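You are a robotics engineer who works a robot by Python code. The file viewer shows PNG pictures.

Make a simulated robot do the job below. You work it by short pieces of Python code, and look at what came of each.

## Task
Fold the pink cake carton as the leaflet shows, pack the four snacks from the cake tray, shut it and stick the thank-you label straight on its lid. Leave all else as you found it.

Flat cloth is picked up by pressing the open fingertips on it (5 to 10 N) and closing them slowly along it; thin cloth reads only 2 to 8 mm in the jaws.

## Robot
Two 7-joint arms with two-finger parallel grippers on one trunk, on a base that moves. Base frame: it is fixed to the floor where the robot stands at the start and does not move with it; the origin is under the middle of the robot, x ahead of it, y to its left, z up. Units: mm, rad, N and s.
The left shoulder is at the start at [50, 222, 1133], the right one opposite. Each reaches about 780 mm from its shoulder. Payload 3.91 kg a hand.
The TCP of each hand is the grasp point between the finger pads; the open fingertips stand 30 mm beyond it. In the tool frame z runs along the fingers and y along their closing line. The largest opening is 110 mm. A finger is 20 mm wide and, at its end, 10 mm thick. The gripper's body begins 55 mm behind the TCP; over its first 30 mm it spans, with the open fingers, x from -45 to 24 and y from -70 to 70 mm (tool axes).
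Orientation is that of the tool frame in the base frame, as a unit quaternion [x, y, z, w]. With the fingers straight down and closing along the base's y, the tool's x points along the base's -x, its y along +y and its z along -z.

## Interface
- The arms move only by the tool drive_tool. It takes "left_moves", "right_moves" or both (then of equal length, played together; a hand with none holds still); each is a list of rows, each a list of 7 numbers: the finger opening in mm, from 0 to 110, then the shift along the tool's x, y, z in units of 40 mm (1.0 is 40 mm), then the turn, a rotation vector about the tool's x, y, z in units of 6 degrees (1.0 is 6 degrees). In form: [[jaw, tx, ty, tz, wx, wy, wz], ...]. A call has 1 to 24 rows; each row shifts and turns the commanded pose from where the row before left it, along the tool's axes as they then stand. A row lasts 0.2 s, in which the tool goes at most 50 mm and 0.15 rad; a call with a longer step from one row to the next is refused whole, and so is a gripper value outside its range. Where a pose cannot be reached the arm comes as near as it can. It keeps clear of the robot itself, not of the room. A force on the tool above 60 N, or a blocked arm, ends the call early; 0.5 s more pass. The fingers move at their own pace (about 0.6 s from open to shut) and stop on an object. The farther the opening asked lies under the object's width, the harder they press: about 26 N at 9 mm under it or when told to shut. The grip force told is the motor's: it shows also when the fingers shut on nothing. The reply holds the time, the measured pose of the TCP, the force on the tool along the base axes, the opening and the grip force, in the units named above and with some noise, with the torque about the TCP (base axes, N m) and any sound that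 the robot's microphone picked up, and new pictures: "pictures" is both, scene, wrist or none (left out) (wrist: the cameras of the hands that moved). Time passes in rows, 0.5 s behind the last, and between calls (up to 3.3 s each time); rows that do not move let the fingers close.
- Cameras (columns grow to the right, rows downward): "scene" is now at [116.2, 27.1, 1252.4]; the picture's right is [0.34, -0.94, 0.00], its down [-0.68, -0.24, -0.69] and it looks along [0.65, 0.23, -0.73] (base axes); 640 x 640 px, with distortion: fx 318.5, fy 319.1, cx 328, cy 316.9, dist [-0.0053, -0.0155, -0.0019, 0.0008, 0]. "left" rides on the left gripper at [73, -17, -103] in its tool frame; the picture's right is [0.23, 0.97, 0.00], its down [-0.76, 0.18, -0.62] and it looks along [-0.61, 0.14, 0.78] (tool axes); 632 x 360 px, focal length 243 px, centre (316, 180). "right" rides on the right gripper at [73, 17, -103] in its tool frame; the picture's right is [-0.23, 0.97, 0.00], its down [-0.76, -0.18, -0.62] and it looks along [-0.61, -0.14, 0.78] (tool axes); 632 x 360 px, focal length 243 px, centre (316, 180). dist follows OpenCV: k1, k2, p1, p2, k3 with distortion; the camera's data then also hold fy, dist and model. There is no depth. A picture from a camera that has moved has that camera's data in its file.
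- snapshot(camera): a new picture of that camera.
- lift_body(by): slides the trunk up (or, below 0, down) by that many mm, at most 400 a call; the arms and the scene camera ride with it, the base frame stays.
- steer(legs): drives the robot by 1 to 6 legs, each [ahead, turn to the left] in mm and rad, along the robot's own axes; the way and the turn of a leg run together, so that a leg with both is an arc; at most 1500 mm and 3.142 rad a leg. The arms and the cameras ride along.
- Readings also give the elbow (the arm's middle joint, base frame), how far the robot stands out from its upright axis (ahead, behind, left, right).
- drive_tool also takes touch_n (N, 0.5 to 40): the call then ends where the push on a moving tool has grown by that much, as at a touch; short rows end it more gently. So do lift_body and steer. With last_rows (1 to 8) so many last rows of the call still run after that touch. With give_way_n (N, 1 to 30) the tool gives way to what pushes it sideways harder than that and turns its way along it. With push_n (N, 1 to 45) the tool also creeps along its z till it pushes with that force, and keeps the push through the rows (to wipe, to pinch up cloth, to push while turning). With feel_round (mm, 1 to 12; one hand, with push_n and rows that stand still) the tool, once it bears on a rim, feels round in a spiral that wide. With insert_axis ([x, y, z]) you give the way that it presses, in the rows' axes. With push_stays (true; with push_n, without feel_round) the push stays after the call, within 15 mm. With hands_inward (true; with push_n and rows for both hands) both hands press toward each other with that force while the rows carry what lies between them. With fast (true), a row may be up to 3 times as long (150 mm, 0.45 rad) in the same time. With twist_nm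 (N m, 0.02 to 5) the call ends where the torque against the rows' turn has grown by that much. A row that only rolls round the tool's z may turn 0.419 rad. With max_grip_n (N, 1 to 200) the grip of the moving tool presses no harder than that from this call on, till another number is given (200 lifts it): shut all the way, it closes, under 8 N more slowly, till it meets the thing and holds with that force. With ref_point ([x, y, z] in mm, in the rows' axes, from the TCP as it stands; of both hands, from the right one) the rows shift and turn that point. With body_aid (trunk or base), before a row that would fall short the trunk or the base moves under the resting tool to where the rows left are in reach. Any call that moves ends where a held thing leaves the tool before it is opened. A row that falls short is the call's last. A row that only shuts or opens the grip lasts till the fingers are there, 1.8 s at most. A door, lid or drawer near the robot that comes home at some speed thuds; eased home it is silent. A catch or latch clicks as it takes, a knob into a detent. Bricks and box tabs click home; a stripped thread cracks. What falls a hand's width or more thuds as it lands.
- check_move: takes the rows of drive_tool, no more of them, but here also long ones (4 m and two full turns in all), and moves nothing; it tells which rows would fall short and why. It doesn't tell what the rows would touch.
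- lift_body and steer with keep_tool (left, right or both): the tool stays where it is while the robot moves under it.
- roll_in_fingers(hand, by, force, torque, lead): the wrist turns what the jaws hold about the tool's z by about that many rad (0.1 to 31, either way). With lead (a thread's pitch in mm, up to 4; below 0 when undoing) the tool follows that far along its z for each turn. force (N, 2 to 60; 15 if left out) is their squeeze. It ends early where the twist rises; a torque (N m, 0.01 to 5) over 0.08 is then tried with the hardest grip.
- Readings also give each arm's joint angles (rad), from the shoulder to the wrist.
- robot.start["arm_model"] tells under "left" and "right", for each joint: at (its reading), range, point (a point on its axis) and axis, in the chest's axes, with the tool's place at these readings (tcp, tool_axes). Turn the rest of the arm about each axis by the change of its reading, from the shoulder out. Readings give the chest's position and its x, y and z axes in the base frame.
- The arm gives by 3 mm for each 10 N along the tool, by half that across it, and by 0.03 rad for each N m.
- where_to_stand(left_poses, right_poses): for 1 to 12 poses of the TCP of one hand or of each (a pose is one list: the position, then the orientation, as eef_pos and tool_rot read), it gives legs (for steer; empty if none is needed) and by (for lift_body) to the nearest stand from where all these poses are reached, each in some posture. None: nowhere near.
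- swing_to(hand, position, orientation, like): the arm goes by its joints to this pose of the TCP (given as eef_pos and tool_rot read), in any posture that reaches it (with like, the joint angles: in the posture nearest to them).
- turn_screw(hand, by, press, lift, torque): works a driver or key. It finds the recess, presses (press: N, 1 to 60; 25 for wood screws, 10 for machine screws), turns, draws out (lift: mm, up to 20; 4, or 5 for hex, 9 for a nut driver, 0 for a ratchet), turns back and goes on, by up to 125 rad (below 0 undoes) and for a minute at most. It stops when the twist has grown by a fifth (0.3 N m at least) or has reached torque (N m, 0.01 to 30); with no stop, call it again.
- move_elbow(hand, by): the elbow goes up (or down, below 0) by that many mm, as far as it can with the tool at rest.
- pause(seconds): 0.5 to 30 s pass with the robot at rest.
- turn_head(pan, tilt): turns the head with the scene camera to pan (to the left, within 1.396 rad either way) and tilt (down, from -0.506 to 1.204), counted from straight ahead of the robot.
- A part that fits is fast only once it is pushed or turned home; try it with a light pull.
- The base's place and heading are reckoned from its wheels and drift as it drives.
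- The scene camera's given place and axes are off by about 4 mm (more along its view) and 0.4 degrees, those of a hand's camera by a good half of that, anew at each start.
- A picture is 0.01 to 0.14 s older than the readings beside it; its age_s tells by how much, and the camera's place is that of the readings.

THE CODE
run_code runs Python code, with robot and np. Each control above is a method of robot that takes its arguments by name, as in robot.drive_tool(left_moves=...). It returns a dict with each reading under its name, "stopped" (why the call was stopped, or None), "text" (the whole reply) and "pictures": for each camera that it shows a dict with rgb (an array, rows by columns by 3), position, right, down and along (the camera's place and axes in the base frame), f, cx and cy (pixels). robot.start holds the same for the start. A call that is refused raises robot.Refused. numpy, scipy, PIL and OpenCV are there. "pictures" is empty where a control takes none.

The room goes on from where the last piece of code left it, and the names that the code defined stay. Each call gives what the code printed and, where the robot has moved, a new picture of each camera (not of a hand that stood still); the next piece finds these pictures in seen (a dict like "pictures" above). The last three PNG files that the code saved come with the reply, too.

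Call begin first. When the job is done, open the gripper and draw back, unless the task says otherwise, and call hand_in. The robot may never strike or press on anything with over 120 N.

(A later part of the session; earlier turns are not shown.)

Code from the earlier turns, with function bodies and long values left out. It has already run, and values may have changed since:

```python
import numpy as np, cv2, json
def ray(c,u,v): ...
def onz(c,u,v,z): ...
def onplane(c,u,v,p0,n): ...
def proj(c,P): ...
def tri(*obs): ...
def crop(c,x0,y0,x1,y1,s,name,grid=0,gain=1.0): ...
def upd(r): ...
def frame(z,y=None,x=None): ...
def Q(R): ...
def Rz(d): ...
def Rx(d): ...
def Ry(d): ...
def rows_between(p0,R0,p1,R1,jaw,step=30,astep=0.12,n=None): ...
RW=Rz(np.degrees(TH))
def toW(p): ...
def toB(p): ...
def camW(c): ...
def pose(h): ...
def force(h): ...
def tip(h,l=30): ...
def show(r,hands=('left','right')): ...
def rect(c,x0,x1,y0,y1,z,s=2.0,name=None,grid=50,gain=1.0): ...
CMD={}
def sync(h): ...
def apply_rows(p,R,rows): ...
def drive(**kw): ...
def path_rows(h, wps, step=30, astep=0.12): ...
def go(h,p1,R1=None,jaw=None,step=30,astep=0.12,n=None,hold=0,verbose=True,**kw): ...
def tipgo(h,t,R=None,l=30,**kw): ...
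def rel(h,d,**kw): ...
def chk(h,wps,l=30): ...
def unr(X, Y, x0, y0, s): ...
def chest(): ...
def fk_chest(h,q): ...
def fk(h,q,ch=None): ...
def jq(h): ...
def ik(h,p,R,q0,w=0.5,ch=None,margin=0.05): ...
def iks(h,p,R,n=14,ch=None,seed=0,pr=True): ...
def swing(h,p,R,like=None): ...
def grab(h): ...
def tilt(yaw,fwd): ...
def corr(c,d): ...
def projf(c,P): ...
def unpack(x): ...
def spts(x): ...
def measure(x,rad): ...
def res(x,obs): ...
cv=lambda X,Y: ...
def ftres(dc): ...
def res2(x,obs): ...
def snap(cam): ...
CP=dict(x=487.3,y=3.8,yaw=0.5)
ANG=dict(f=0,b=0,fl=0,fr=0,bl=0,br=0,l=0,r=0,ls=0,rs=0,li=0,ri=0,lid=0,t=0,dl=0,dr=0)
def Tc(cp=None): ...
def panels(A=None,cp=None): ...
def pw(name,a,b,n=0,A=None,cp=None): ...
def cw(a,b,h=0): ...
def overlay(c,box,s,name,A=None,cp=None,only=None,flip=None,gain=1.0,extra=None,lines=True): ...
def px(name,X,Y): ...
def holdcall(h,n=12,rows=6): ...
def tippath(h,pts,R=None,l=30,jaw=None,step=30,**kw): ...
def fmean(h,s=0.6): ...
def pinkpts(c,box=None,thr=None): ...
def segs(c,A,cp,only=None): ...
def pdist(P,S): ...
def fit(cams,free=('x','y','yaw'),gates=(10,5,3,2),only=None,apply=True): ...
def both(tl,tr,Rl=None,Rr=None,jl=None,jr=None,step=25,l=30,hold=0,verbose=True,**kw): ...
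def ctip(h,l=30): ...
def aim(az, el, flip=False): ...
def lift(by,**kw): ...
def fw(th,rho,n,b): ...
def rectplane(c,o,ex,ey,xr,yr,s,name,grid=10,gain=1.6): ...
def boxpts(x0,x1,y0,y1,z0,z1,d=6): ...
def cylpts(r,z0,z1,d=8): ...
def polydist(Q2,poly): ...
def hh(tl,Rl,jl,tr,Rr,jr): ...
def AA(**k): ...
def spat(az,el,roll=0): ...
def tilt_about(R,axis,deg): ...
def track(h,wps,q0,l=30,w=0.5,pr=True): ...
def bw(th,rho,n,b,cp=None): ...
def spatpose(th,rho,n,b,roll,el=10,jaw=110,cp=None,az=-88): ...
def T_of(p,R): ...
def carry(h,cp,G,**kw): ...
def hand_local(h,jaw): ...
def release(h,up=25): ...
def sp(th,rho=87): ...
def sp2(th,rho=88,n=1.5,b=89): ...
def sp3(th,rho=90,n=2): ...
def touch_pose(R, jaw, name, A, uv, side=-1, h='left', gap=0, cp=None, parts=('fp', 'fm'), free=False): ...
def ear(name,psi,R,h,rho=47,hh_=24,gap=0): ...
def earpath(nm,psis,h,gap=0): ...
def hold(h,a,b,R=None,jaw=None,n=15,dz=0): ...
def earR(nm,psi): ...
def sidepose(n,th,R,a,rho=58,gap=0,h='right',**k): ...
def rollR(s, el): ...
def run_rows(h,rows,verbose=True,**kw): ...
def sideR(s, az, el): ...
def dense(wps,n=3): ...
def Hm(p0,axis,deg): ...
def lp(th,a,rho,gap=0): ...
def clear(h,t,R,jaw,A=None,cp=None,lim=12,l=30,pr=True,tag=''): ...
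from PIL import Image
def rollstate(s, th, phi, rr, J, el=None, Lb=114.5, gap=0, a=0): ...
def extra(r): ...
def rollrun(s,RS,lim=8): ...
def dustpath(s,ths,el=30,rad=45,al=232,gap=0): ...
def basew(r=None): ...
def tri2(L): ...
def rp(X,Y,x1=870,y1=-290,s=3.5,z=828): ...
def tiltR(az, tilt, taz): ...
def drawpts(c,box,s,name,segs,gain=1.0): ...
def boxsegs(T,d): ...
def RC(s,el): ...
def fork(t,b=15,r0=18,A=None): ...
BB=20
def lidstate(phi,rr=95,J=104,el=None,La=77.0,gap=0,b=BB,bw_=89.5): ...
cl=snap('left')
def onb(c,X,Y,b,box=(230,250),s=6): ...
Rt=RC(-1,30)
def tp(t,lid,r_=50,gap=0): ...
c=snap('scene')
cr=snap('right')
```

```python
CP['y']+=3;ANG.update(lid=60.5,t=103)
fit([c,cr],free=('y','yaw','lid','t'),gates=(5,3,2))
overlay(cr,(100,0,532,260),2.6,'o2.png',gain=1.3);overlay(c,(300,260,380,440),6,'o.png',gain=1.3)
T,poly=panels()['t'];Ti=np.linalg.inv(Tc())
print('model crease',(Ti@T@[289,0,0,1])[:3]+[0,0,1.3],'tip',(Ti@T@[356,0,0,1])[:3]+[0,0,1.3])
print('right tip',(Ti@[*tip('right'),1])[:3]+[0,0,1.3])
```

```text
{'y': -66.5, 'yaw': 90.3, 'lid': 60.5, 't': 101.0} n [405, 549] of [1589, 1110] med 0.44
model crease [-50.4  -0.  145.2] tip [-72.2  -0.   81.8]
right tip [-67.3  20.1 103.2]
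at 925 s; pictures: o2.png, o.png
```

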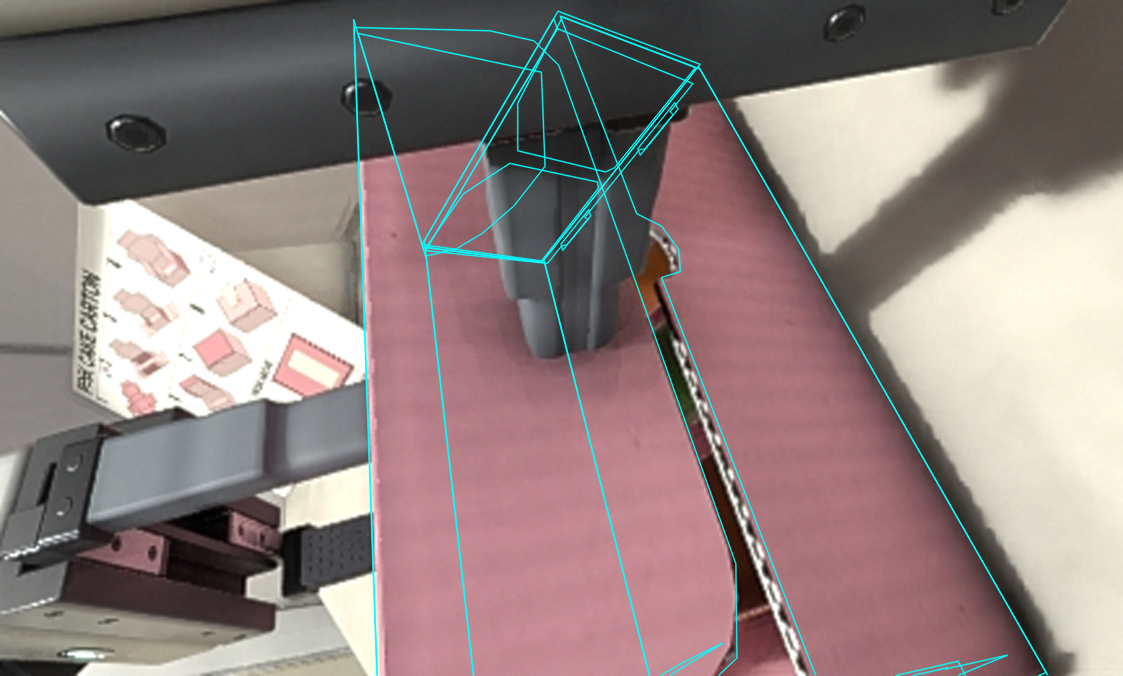

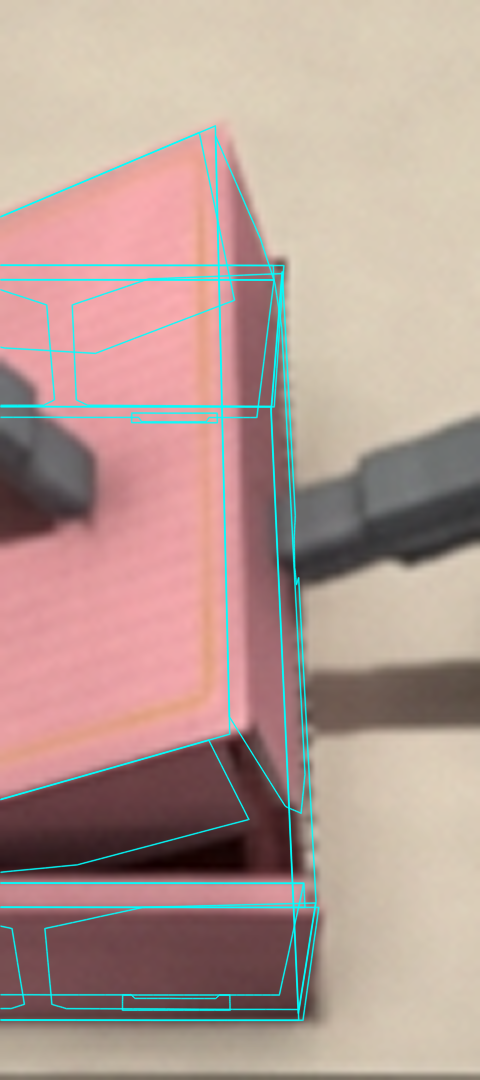

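```python
off=CMD['right'][0]+30*CMD['right'][1][:,2]-tp(101,60.5,47);print(off,tp(101,60.5,47),tip('right'))
def lidL(ph,**kw):
    y=CP['y'];CP['y']=-69.5
    w=lidstate(ph,**kw);CP['y']=y;return w
off[0]=0;off[2]=0
r=tipgo('right',tp(107,60.5,48)+off,Rt,step=2,verbose=False);print(tip('right'),force('right').round(1),force('left').round(1))
w=lidL(152)
r=both(w[0],tp(107.5,63,44)+off,Rl=w[1],Rr=Rt,step=2,verbose=False);print(tip('right'),force('right').round(1),force('left').round(1))
ANG.update(lid=63,t=107)
c=snap('scene');cr=snap('right')
fit([c,cr],free=('y','yaw','lid','t'),gates=(5,3,2))
overlay(cr,(100,0,532,260),2.6,'o2.png',gain=1.3);crop(c,300,260,380,440,6,'o.png',gain=1.3)
T,poly=panels()['t'];Ti=np.linalg.inv(Tc())
print('model crease',(Ti@T@[289,0,0,1])[:3]+[0,0,1.3],'tip',(Ti@T@[356,0,0,1])[:3]+[0,0,1.3])
```

```text
[0.  2.5 1.1] [ 441.1 -135.3  901.9] [ 441.  -133.9  903.2]
[ 440.4 -130.5  898.6] [-0.4 -3.9  2.2] [0.8 2.3 0.3]
[ 440.1 -130.7  897.4] [ 0.5 -4.2  1.4] [-0.4  2.7  1.5]
{'y': -66.4, 'yaw': 90.1, 'lid': 62.9, 't': 109.2} n [386, 539] of [1547, 1111] med 0.5
model crease [-53.3   0.  139.9] tip [-63.    0.   73.7]
at 927 s; pictures: scene, right, left, o2.png, o.png
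```

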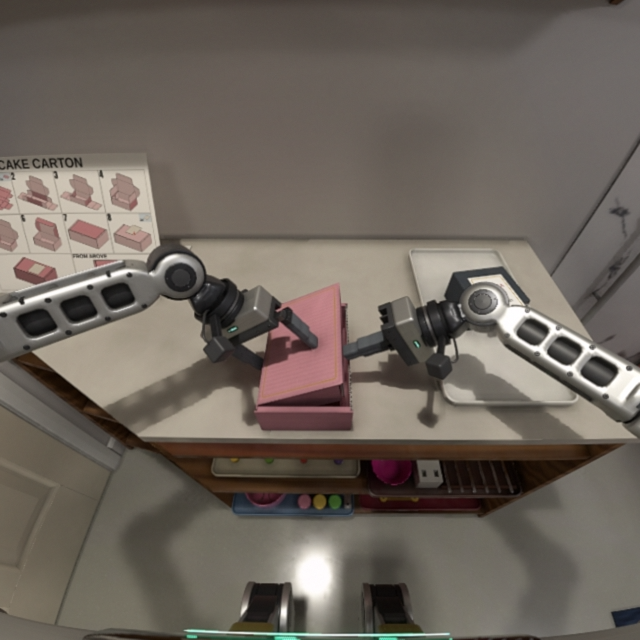

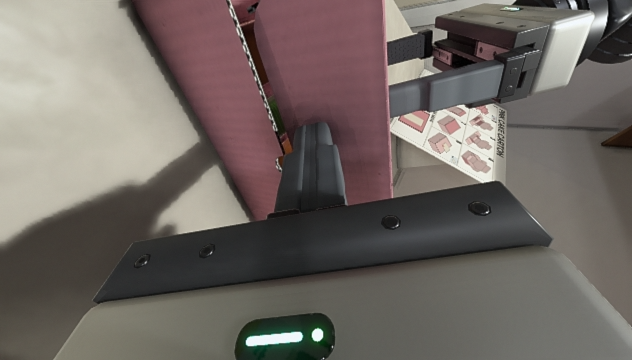

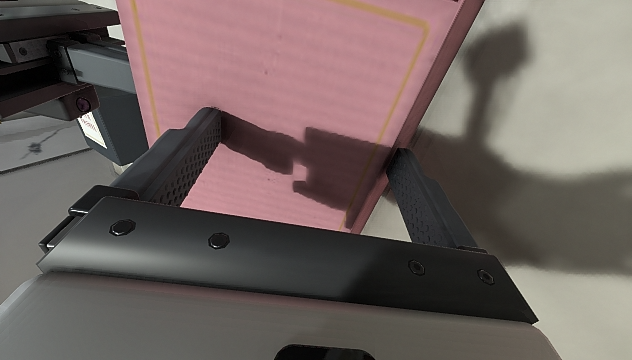

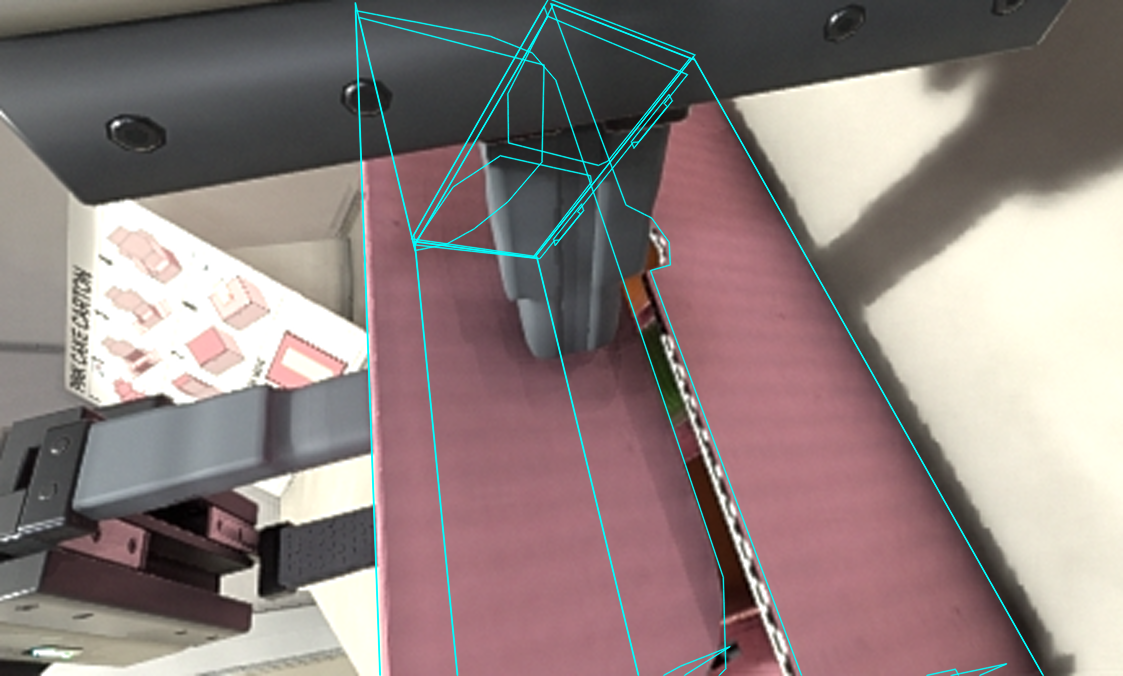

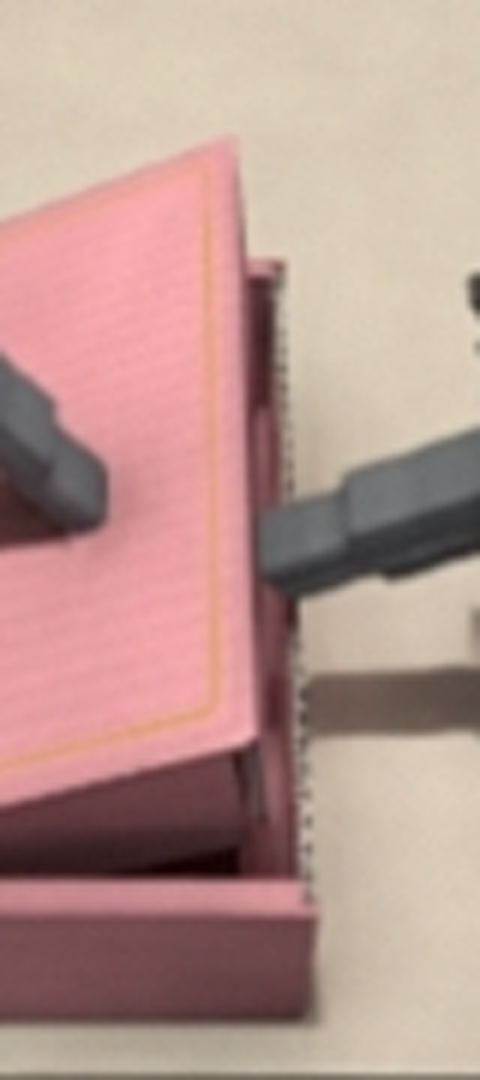

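```python
off2=off+[0,-1.2,0]
for ph,t,r_ in [(155,106.5,41),(158,105,37),(161,103.5,32)]:
    w=lidL(ph);pr=tp(t,ph-89,r_)+off2
    r=both(w[0],pr,Rl=w[1],Rr=Rt,step=2,verbose=False);print(ph,tip('right'),force('right').round(1),force('left').round(1),extra(r)[1:])
cr=snap('right');crop(cr,100,0,532,260,2.2,'o2.png',gain=1.3)
rel('right',[0,-10,2],step=2,verbose=False)
rel('right',[0,-35,15],step=10)
ANG.update(lid=72,t=100)
c=snap('scene');cr=snap('right');overlay(c,(230,250,400,450),5,'o.png',gain=1.3)
```

```text
155 [ 440.5 -133.1  893. ] [ 0.8 -3.7 -1.5] [-1.3  3.2  4.1] []
158 [ 441.5 -137.   887.3] [ 2.  -3.6 -2.3] [-3.4  5.3  6.4] []
161 [ 440.8 -137.2  886.2] [ 1.2 -3.8 -2.3] [-0.1  4.   5.4] []
t=932.3 stopped=None
 right: p=[ 440.6 -205.4  919.4] tip=[ 440.6 -179.3  904.5] z=[-0.0, 0.87, -0.5] y=[-0.0, 0.5, 0.87] F=[ 0.1  0.1 -0.3] open=0.0 g=20.7
  >> stops so far: 1
at 932 s; pictures: scene, right, left, o2.png, o.png
```

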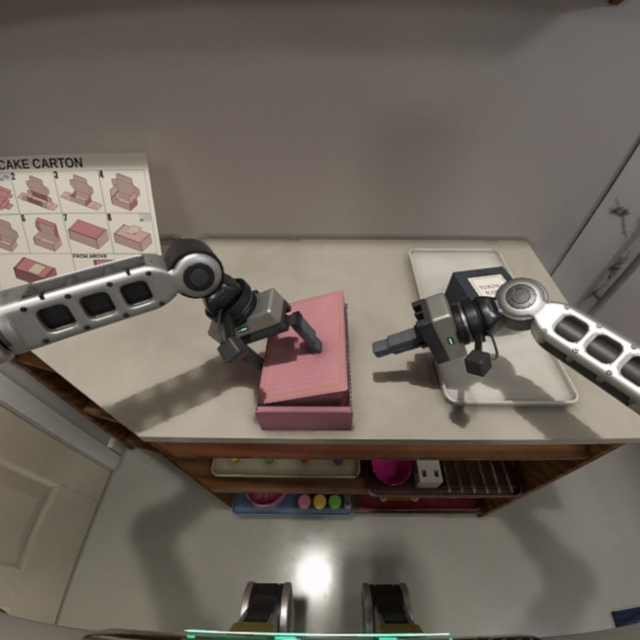

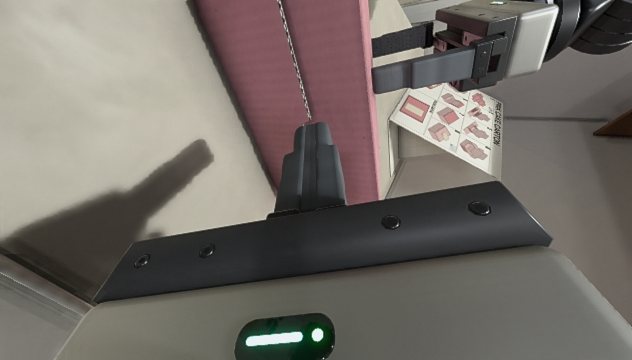

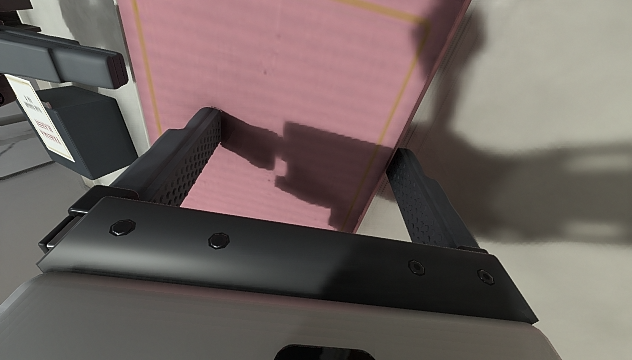

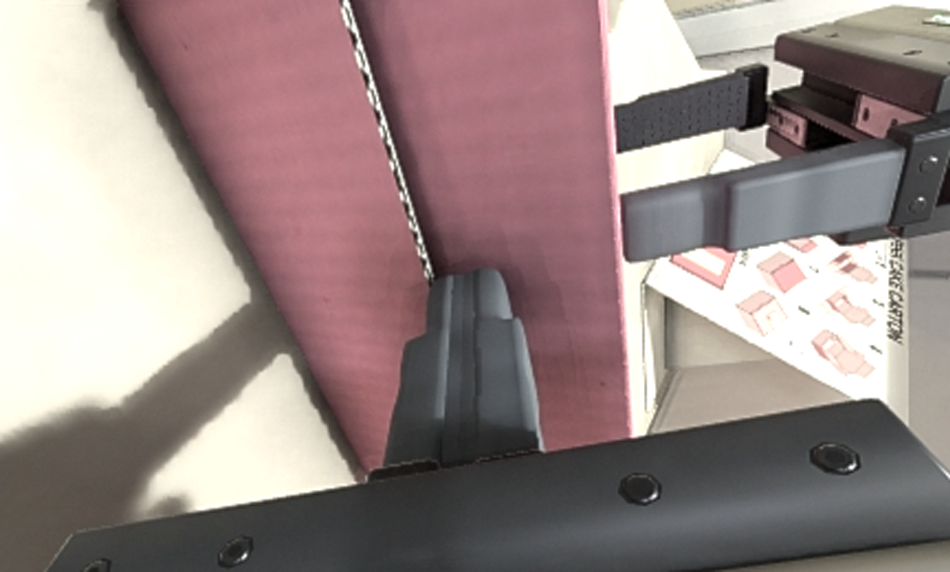

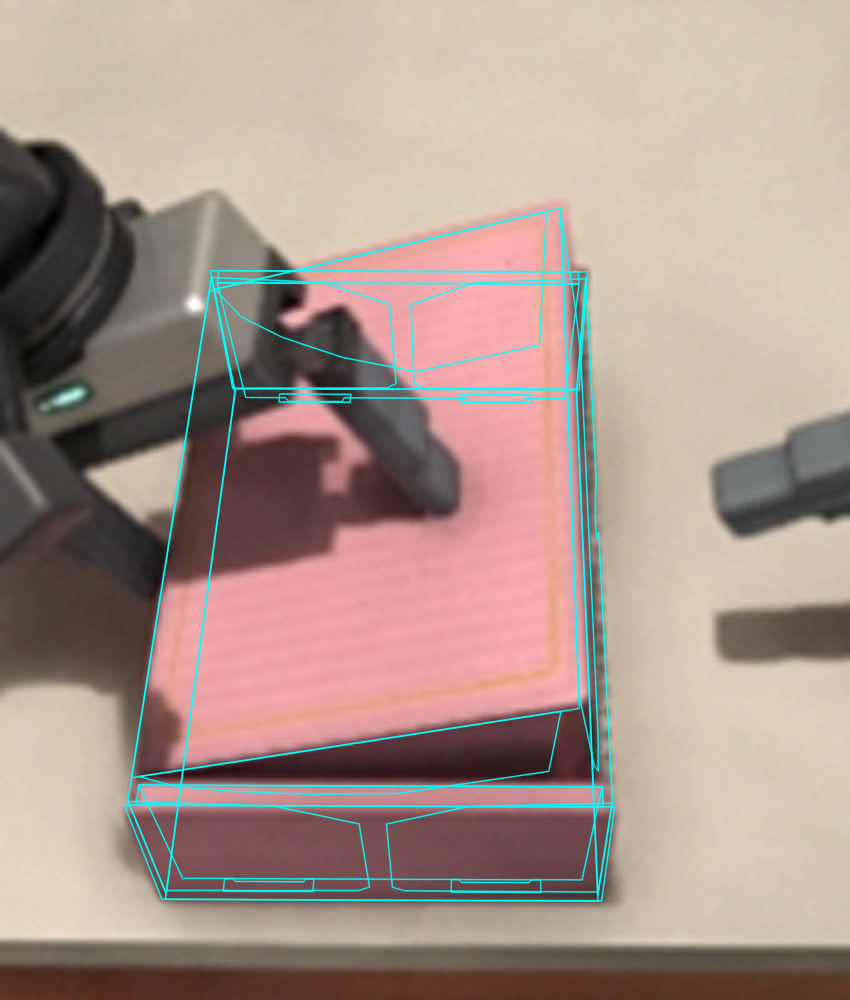

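```python
for ph in (165,169,173,176,178):
    w=lidL(ph,La=79);r=tippath('left',[(w[0],w[1],w[2])],step=2.5,verbose=False)
    F=force('left');print(ph,tip('left'),F.round(1),r['left_opening'],r['stopped'],extra(r)[1:])
    if F[2]>12: break
ANG.update(lid=ph-89.5,t=90)
c=snap('scene');cr=snap('right');overlay(c,(230,270,400,450),5,'o.png',gain=1.3);crop(cr,100,0,532,260,2.2,'o2.png',gain=1.3)
```

```text
165 [441.3 -38.4 878.4] [-0.2  0.2  2.4] 104.4 None []
169 [441.2 -38.8 877. ] [1.6 1.4 2.6] 104.4 None []
173 [439.3 -40.  871.6] [0.4 1.1 2.2] 104.3 None []
176 [439.7 -41.1 867.1] [0.  0.2 2.7] 104.6 None []
178 [439.2 -41.7 864. ] [-0.5  0.4  2.9] 104.6 None []
at 936 s; pictures: scene, left, o.png, o2.png
```

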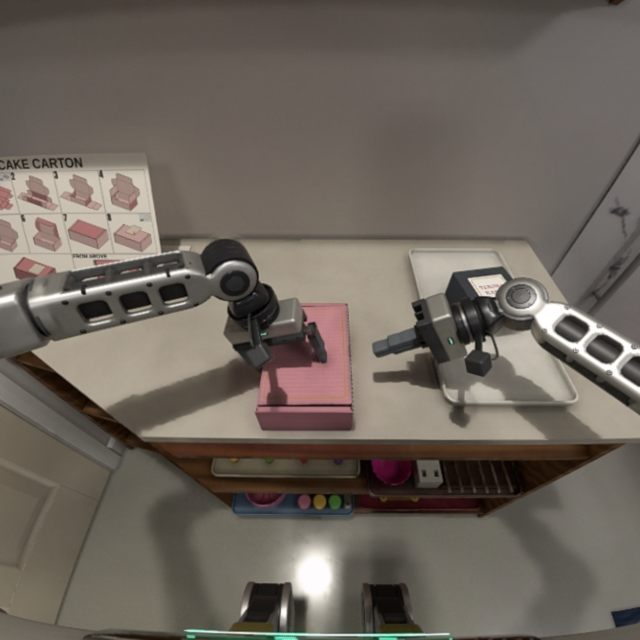

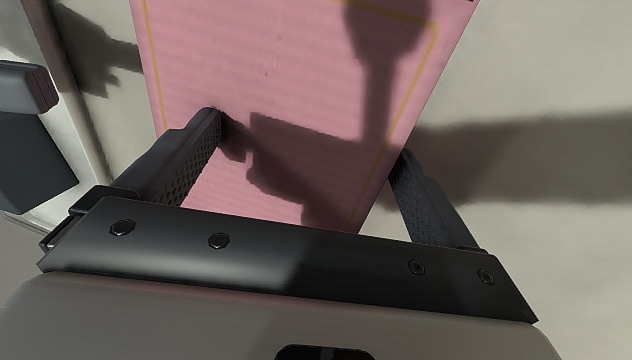

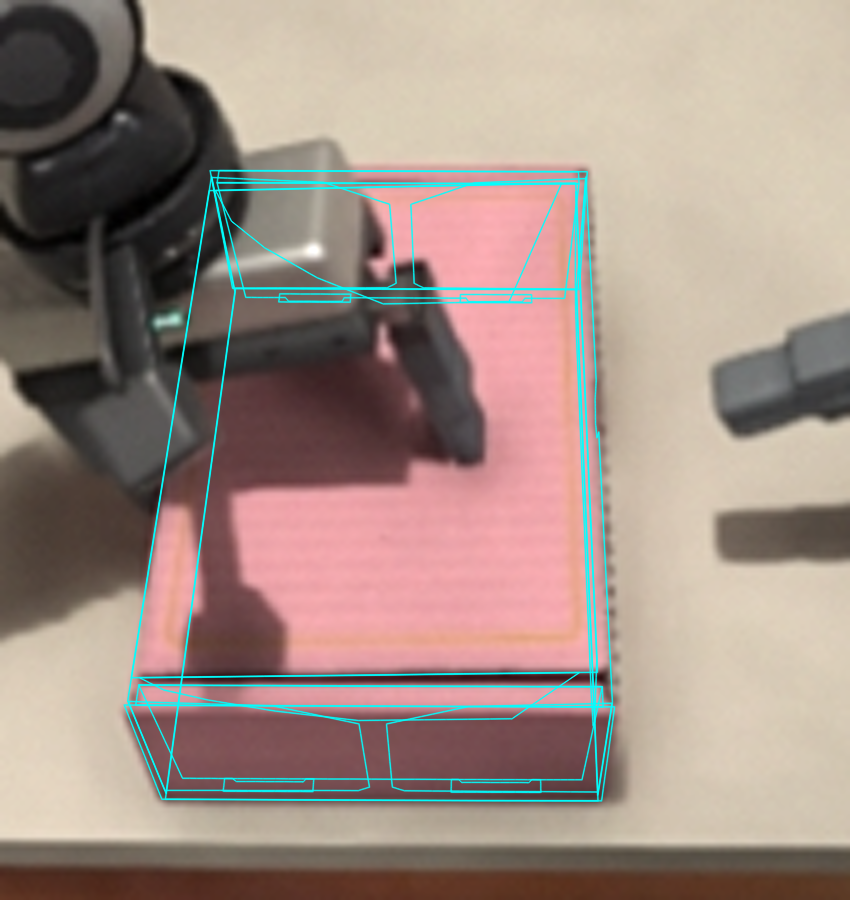

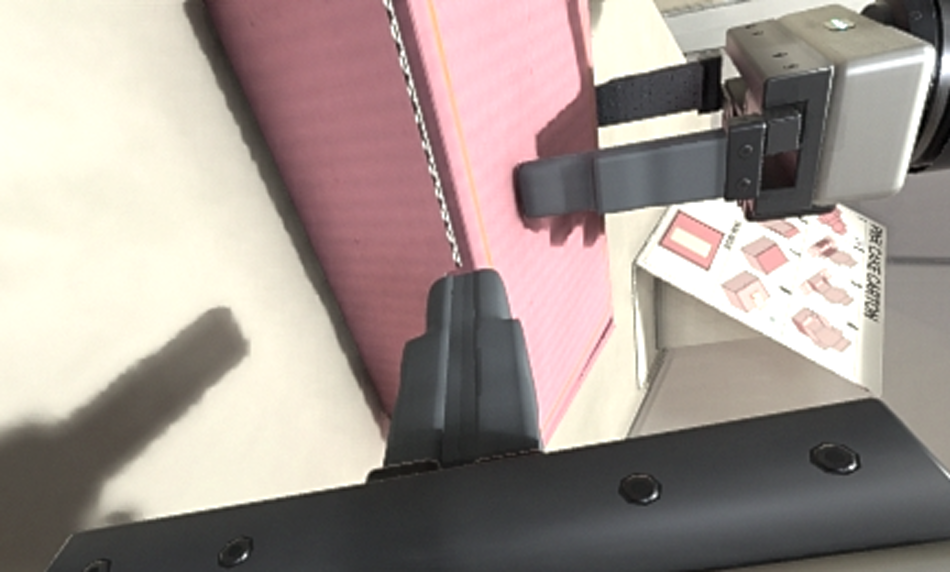

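```python
for i in range(8):
    r=rel('left',[0,0,-1.3],hold=2,verbose=False)
    F=RW.T@np.array(r['left_mean force']);print(tip('left'),F.round(1),extra(r)[1:])
    if F[2]>8: break
cr=snap('right');crop(cr,200,0,432,200,4,'o1.png',gain=1.2)
r=rel('left',[0,3,12],step=2);r=rel('left',[0,15,60],step=12)
c=snap('scene');cr=snap('right');overlay(c,(230,270,400,450),5,'o.png',gain=1.3,A=AA(lid=90.5),lines=False);crop(cr,200,0,432,200,4,'o2.png',gain=1.2)
```

```text
[441.1 -40.2 863. ] [ 0.1 -1.6  1.9] []
[440.6 -38.9 860.9] [ 0.5 -1.2  2. ] []
[440.2 -39.9 860. ] [-0.2 -0.4  1.4] []
[440.2 -39.5 857.8] [-0.2  0.1  1.6] []
[440.2 -39.6 857.4] [-0.2  1.4  3.6] []
[440.2 -39.6 857.3] [-0.8  1.5  3.7] []
[441.5 -40.2 857.2] [-0.5  1.6  5.9] []
[441.6 -40.3 856.7] [-1.5  3.   9.5] []
t=944.0 stopped=None
 left: p=[441.8 -29.8 894.3] tip=[442.  -38.1 865.5] z=[0.0, -0.28, -0.96] y=[0.0, 0.96, -0.28] F=[-0.9  0.3  0.5] open=104.3 g=0.0
  >> stops so far: 1
t=945.6 stopped=None
 left: p=[441.9 -14.1 954.7] tip=[442.  -22.3 925.8] z=[0.0, -0.27, -0.96] y=[0.0, 0.96, -0.27] F=[-0.4 -0.7  0.1] open=104.3 g=0.1
  >> stops so far: 1
at 946 s; pictures: scene, left, o1.png, o.png, o2.png
```

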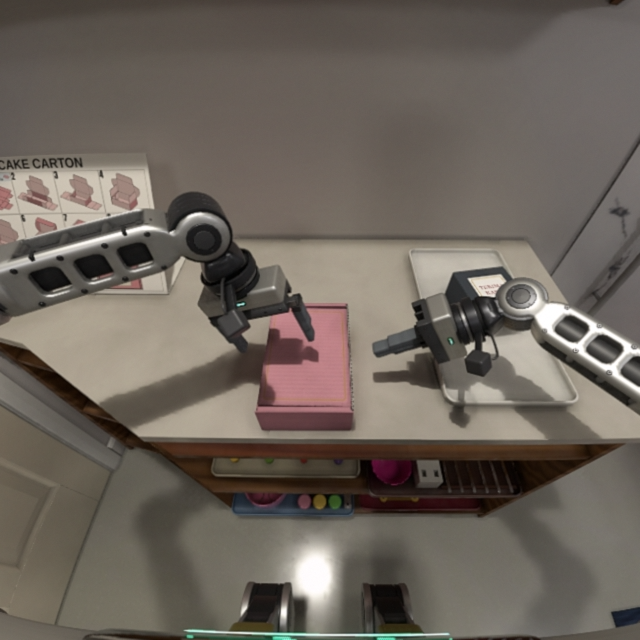

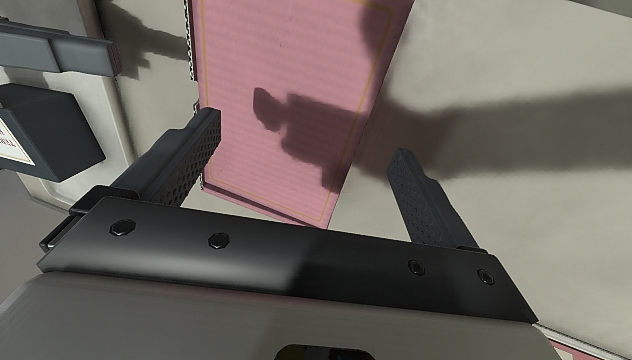

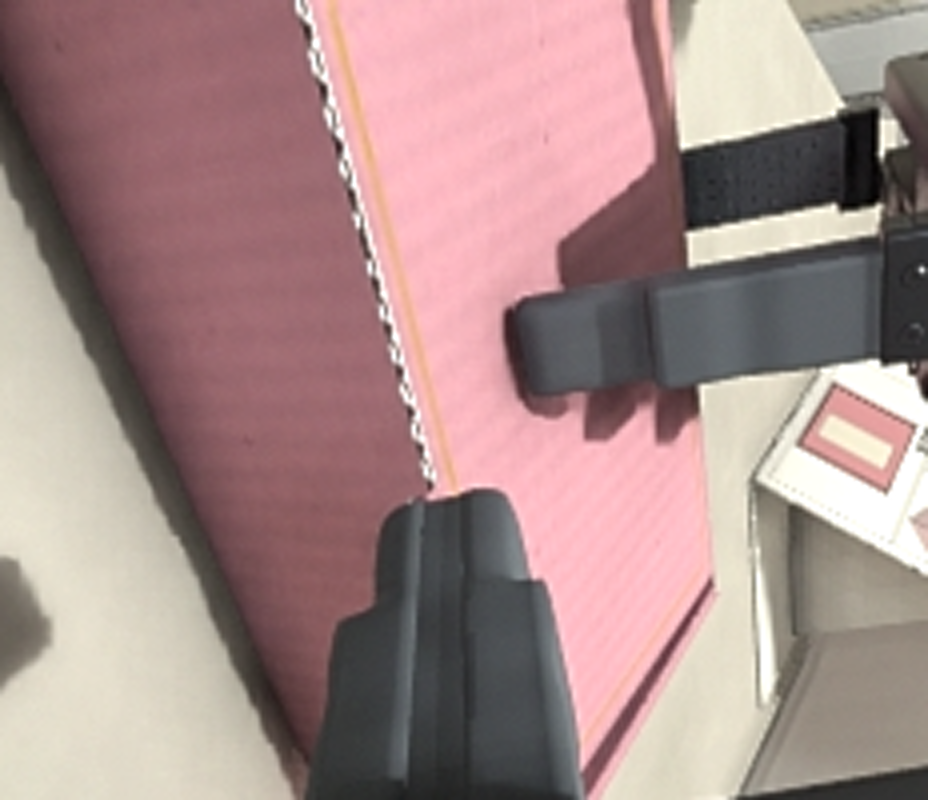

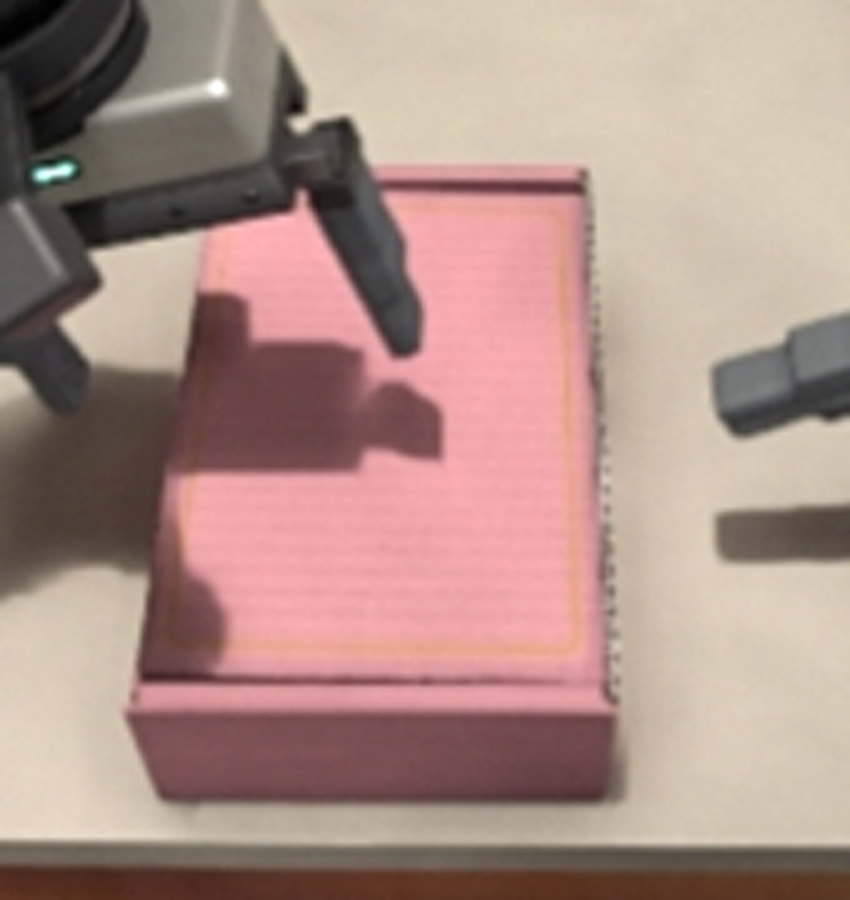

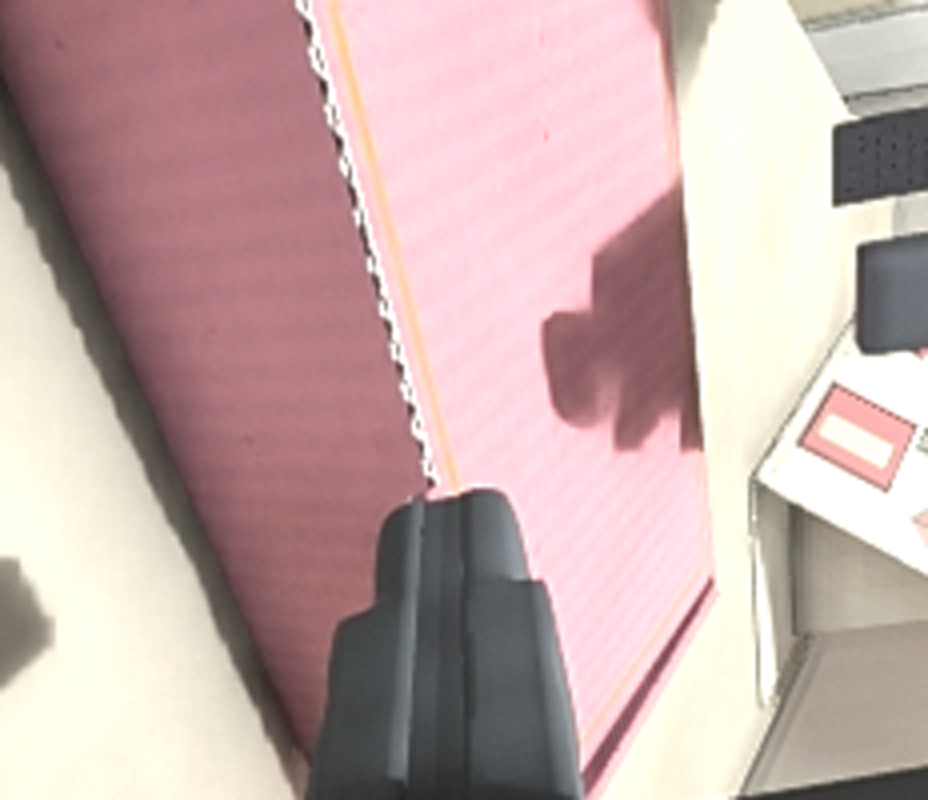

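```python
ANG.update(lid=92,t=90)
tipgo('left',np.array([450,120,960.]),RC(1,85),jaw=100,verbose=False)
c=snap('scene')
for nm,u,v in [('BL',2,294),('BR',167,294),('panel',118,275)]: print(nm,onz(c,u,v,803))
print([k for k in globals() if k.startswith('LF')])
Rv=aim(15,52);tv=np.array([570,300,890.])
clear('left',tv,Rv,105,lim=60)
t=chk('left',[(np.array([480,230,960.]),aim(10,70)),(tv,Rv)])
```

```text
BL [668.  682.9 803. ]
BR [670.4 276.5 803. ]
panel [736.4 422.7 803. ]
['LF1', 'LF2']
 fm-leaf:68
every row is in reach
at 947 s; pictures: scene, left
```

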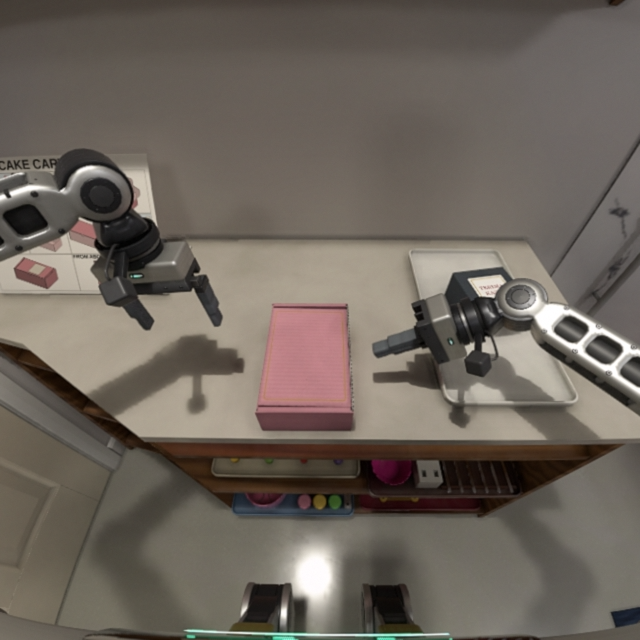

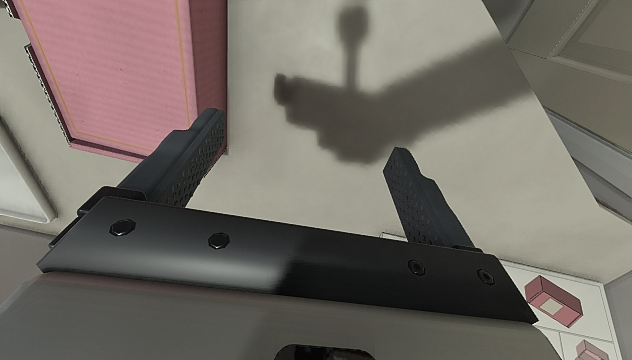

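```python
Rv=aim(0,42);tv=np.array([635,400,910.])
t=chk('left',[(np.array([520,280,960.]),aim(0,65)),(tv,Rv)]);assert 'every row' in t
tippath('left',[(np.array([520,280,960.]),aim(0,65)),(tv,Rv)],jaw=108,step=25)
LF3=snap('left')
im=Image.fromarray(LF3['rgb'][0:220,130:520]).rotate(180).resize((390*3,220*3),Image.BICUBIC);im.save('c.png')
```

```text
every row is in reach
t=950.5 stopped=None
 left: p=[614.9 400.2 929.5] tip=[637.1 400.2 909.4] z=[0.74, -0.0, -0.67] y=[0.0, 1.0, 0.0] F=[-0.   0.9  0.3] open=108.3 g=0.1
  >> stops so far: 1
at 951 s; pictures: scene, left, c.png
```

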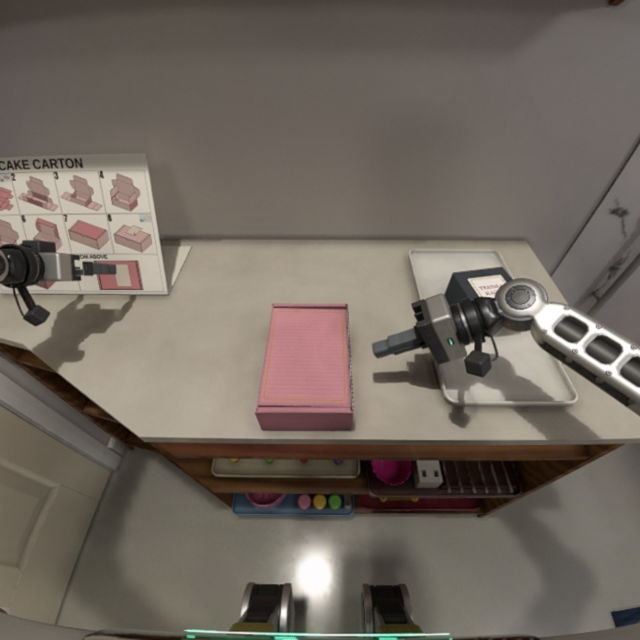

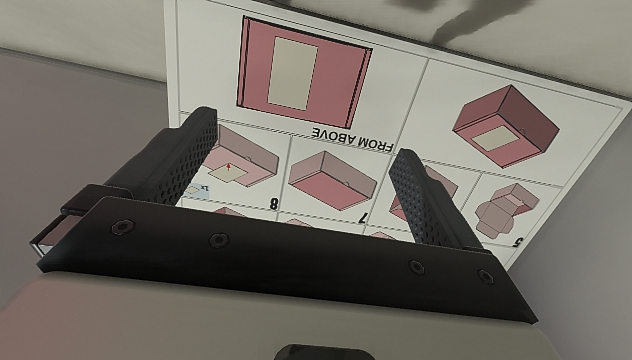

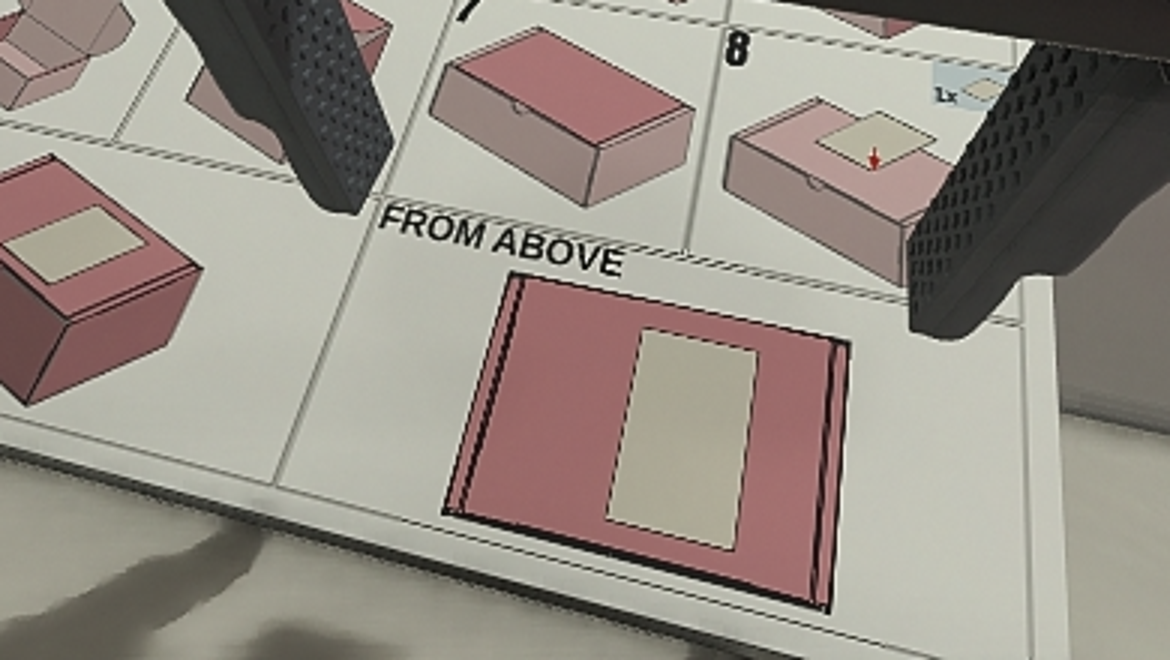

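```python
import cv2
big=np.array(Image.fromarray(LF3['rgb']).rotate(180).resize((632*3,360*3),Image.BICUBIC))
ox,oy=(632-520)*3,(360-220)*3
src=np.float32([[511,272],[851,342],[829,611],[443,513]])+[ox,oy]
dst=np.float32([[-114,-75],[114,-75],[114,75],[-114,75]])
Hh=cv2.getPerspectiveTransform(src.astype(np.float32),dst)
lab=np.float32([[643,328],[759,352],[734,551],[606,519]])+[ox,oy]
L=cv2.perspectiveTransform(lab[None].astype(np.float32),Hh)[0];print(L.round(1),L.mean(0))
S=np.array([[4,0,560],[0,4,360],[0,0,1.]])
Image.fromarray(np.clip(cv2.warpPerspective(big,S@Hh,(1120,720),flags=cv2.INTER_CUBIC)*1.3,0,255).astype(np.uint8)).save('a.png')
S=np.array([[1.5,0,1020],[0,1.5,500],[0,0,1.]])
Image.fromarray(np.clip(cv2.warpPerspective(big,S@Hh,(1400,700),flags=cv2.INTER_CUBIC)*1.3,0,255).astype(np.uint8)).save('b.png')
```

```text
[[-18.4 -56.5]
 [ 57.5 -56.8]
 [ 58.2  57.3]
 [-17.8  57.2]] [19.9  0.3]
at 951 s; pictures: a.png, b.png
```

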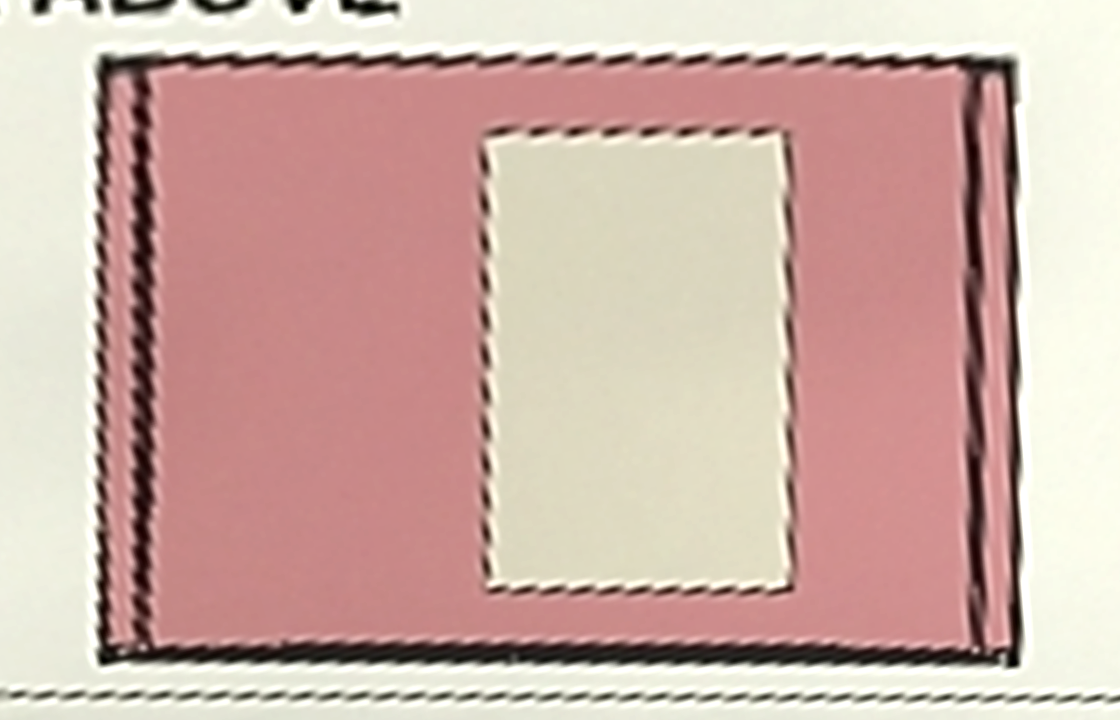

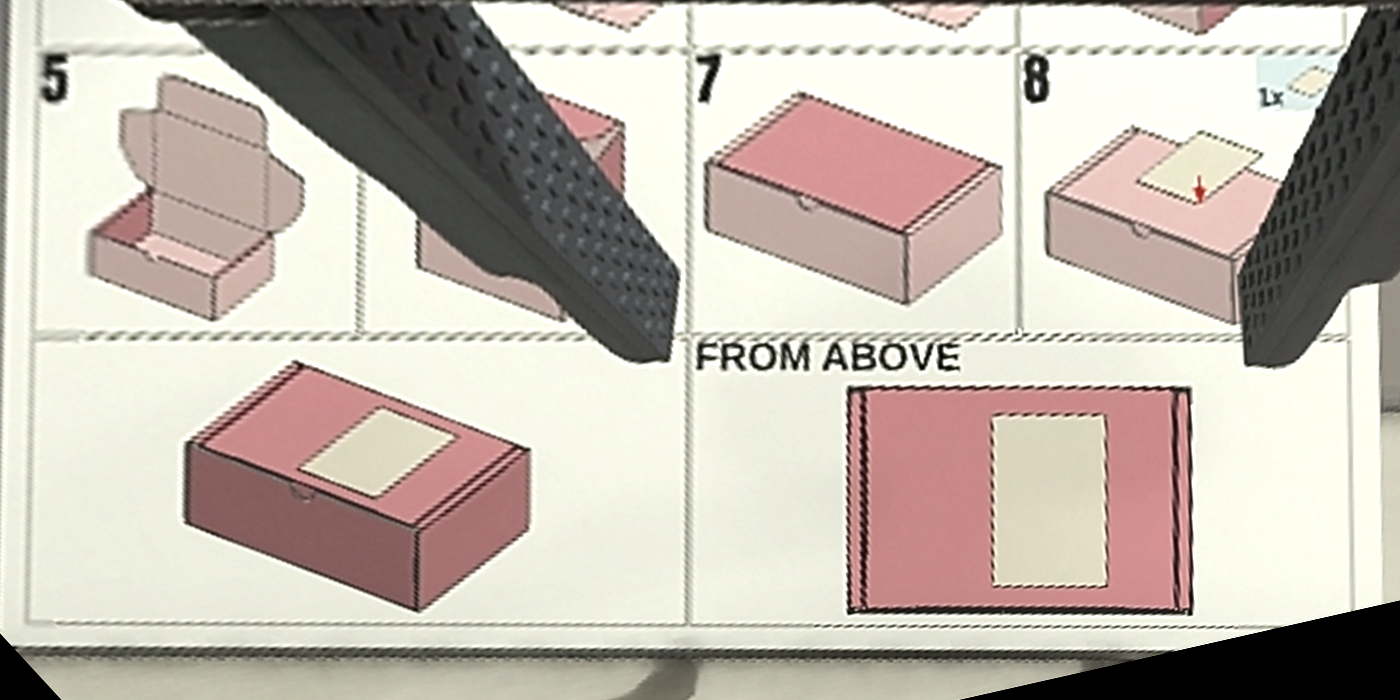

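```python
tippath('left',[(np.array([520,280,960.]),aim(0,65)),(np.array([430,150,960.]),RC(1,80))],jaw=40,step=25,verbose=False)
Pq=[(np.array([440,-260,950.]),RC(-1,50)),(np.array([500,-400,960.]),aim(10,70)),(np.array([590,-440,950.]),aim(10,72))]
t=chk('right',Pq);assert 'every row' in t
tippath('right',Pq,jaw=100,step=25)
L1=snap('right')
tipgo('right',np.array([540,-470,930.]),aim(10,45),jaw=100)
L2=snap('right');print(jq('right'))
rect(L1,510,710,-530,-360,879,4.5,'r1.png',grid=20);rect(L2,510,710,-530,-360,879,4.5,'r2.png',grid=20);print(L1['position'],L2['position'])
```

```text
every row is in reach
t=957.2 stopped=None
 right: p=[ 581.8 -441.3  978.4] tip=[ 590.9 -439.6  949.9] z=[0.3, 0.06, -0.95] y=[-0.18, 0.98, 0.0] F=[ 0.8 -0.6  0. ] open=99.6 g=0.1
  >> stops so far: 1
t=958.4 stopped=None
 right: p=[ 518.5 -474.1  951.3] tip=[ 539.4 -470.4  930.1] z=[0.7, 0.12, -0.71] y=[-0.17, 0.99, 0.0] F=[ 0.5 -0.5  0.2] open=99.6 g=0.1
  >> stops so far: 1
[ 0.7  1.3 -1.   1.8  0.9 -0.6  0.5]
[ 478.6 -443.7 1052.2] [ 394.1 -478.4  971.9]
at 958 s; pictures: scene, right, left, r1.png, r2.png
```

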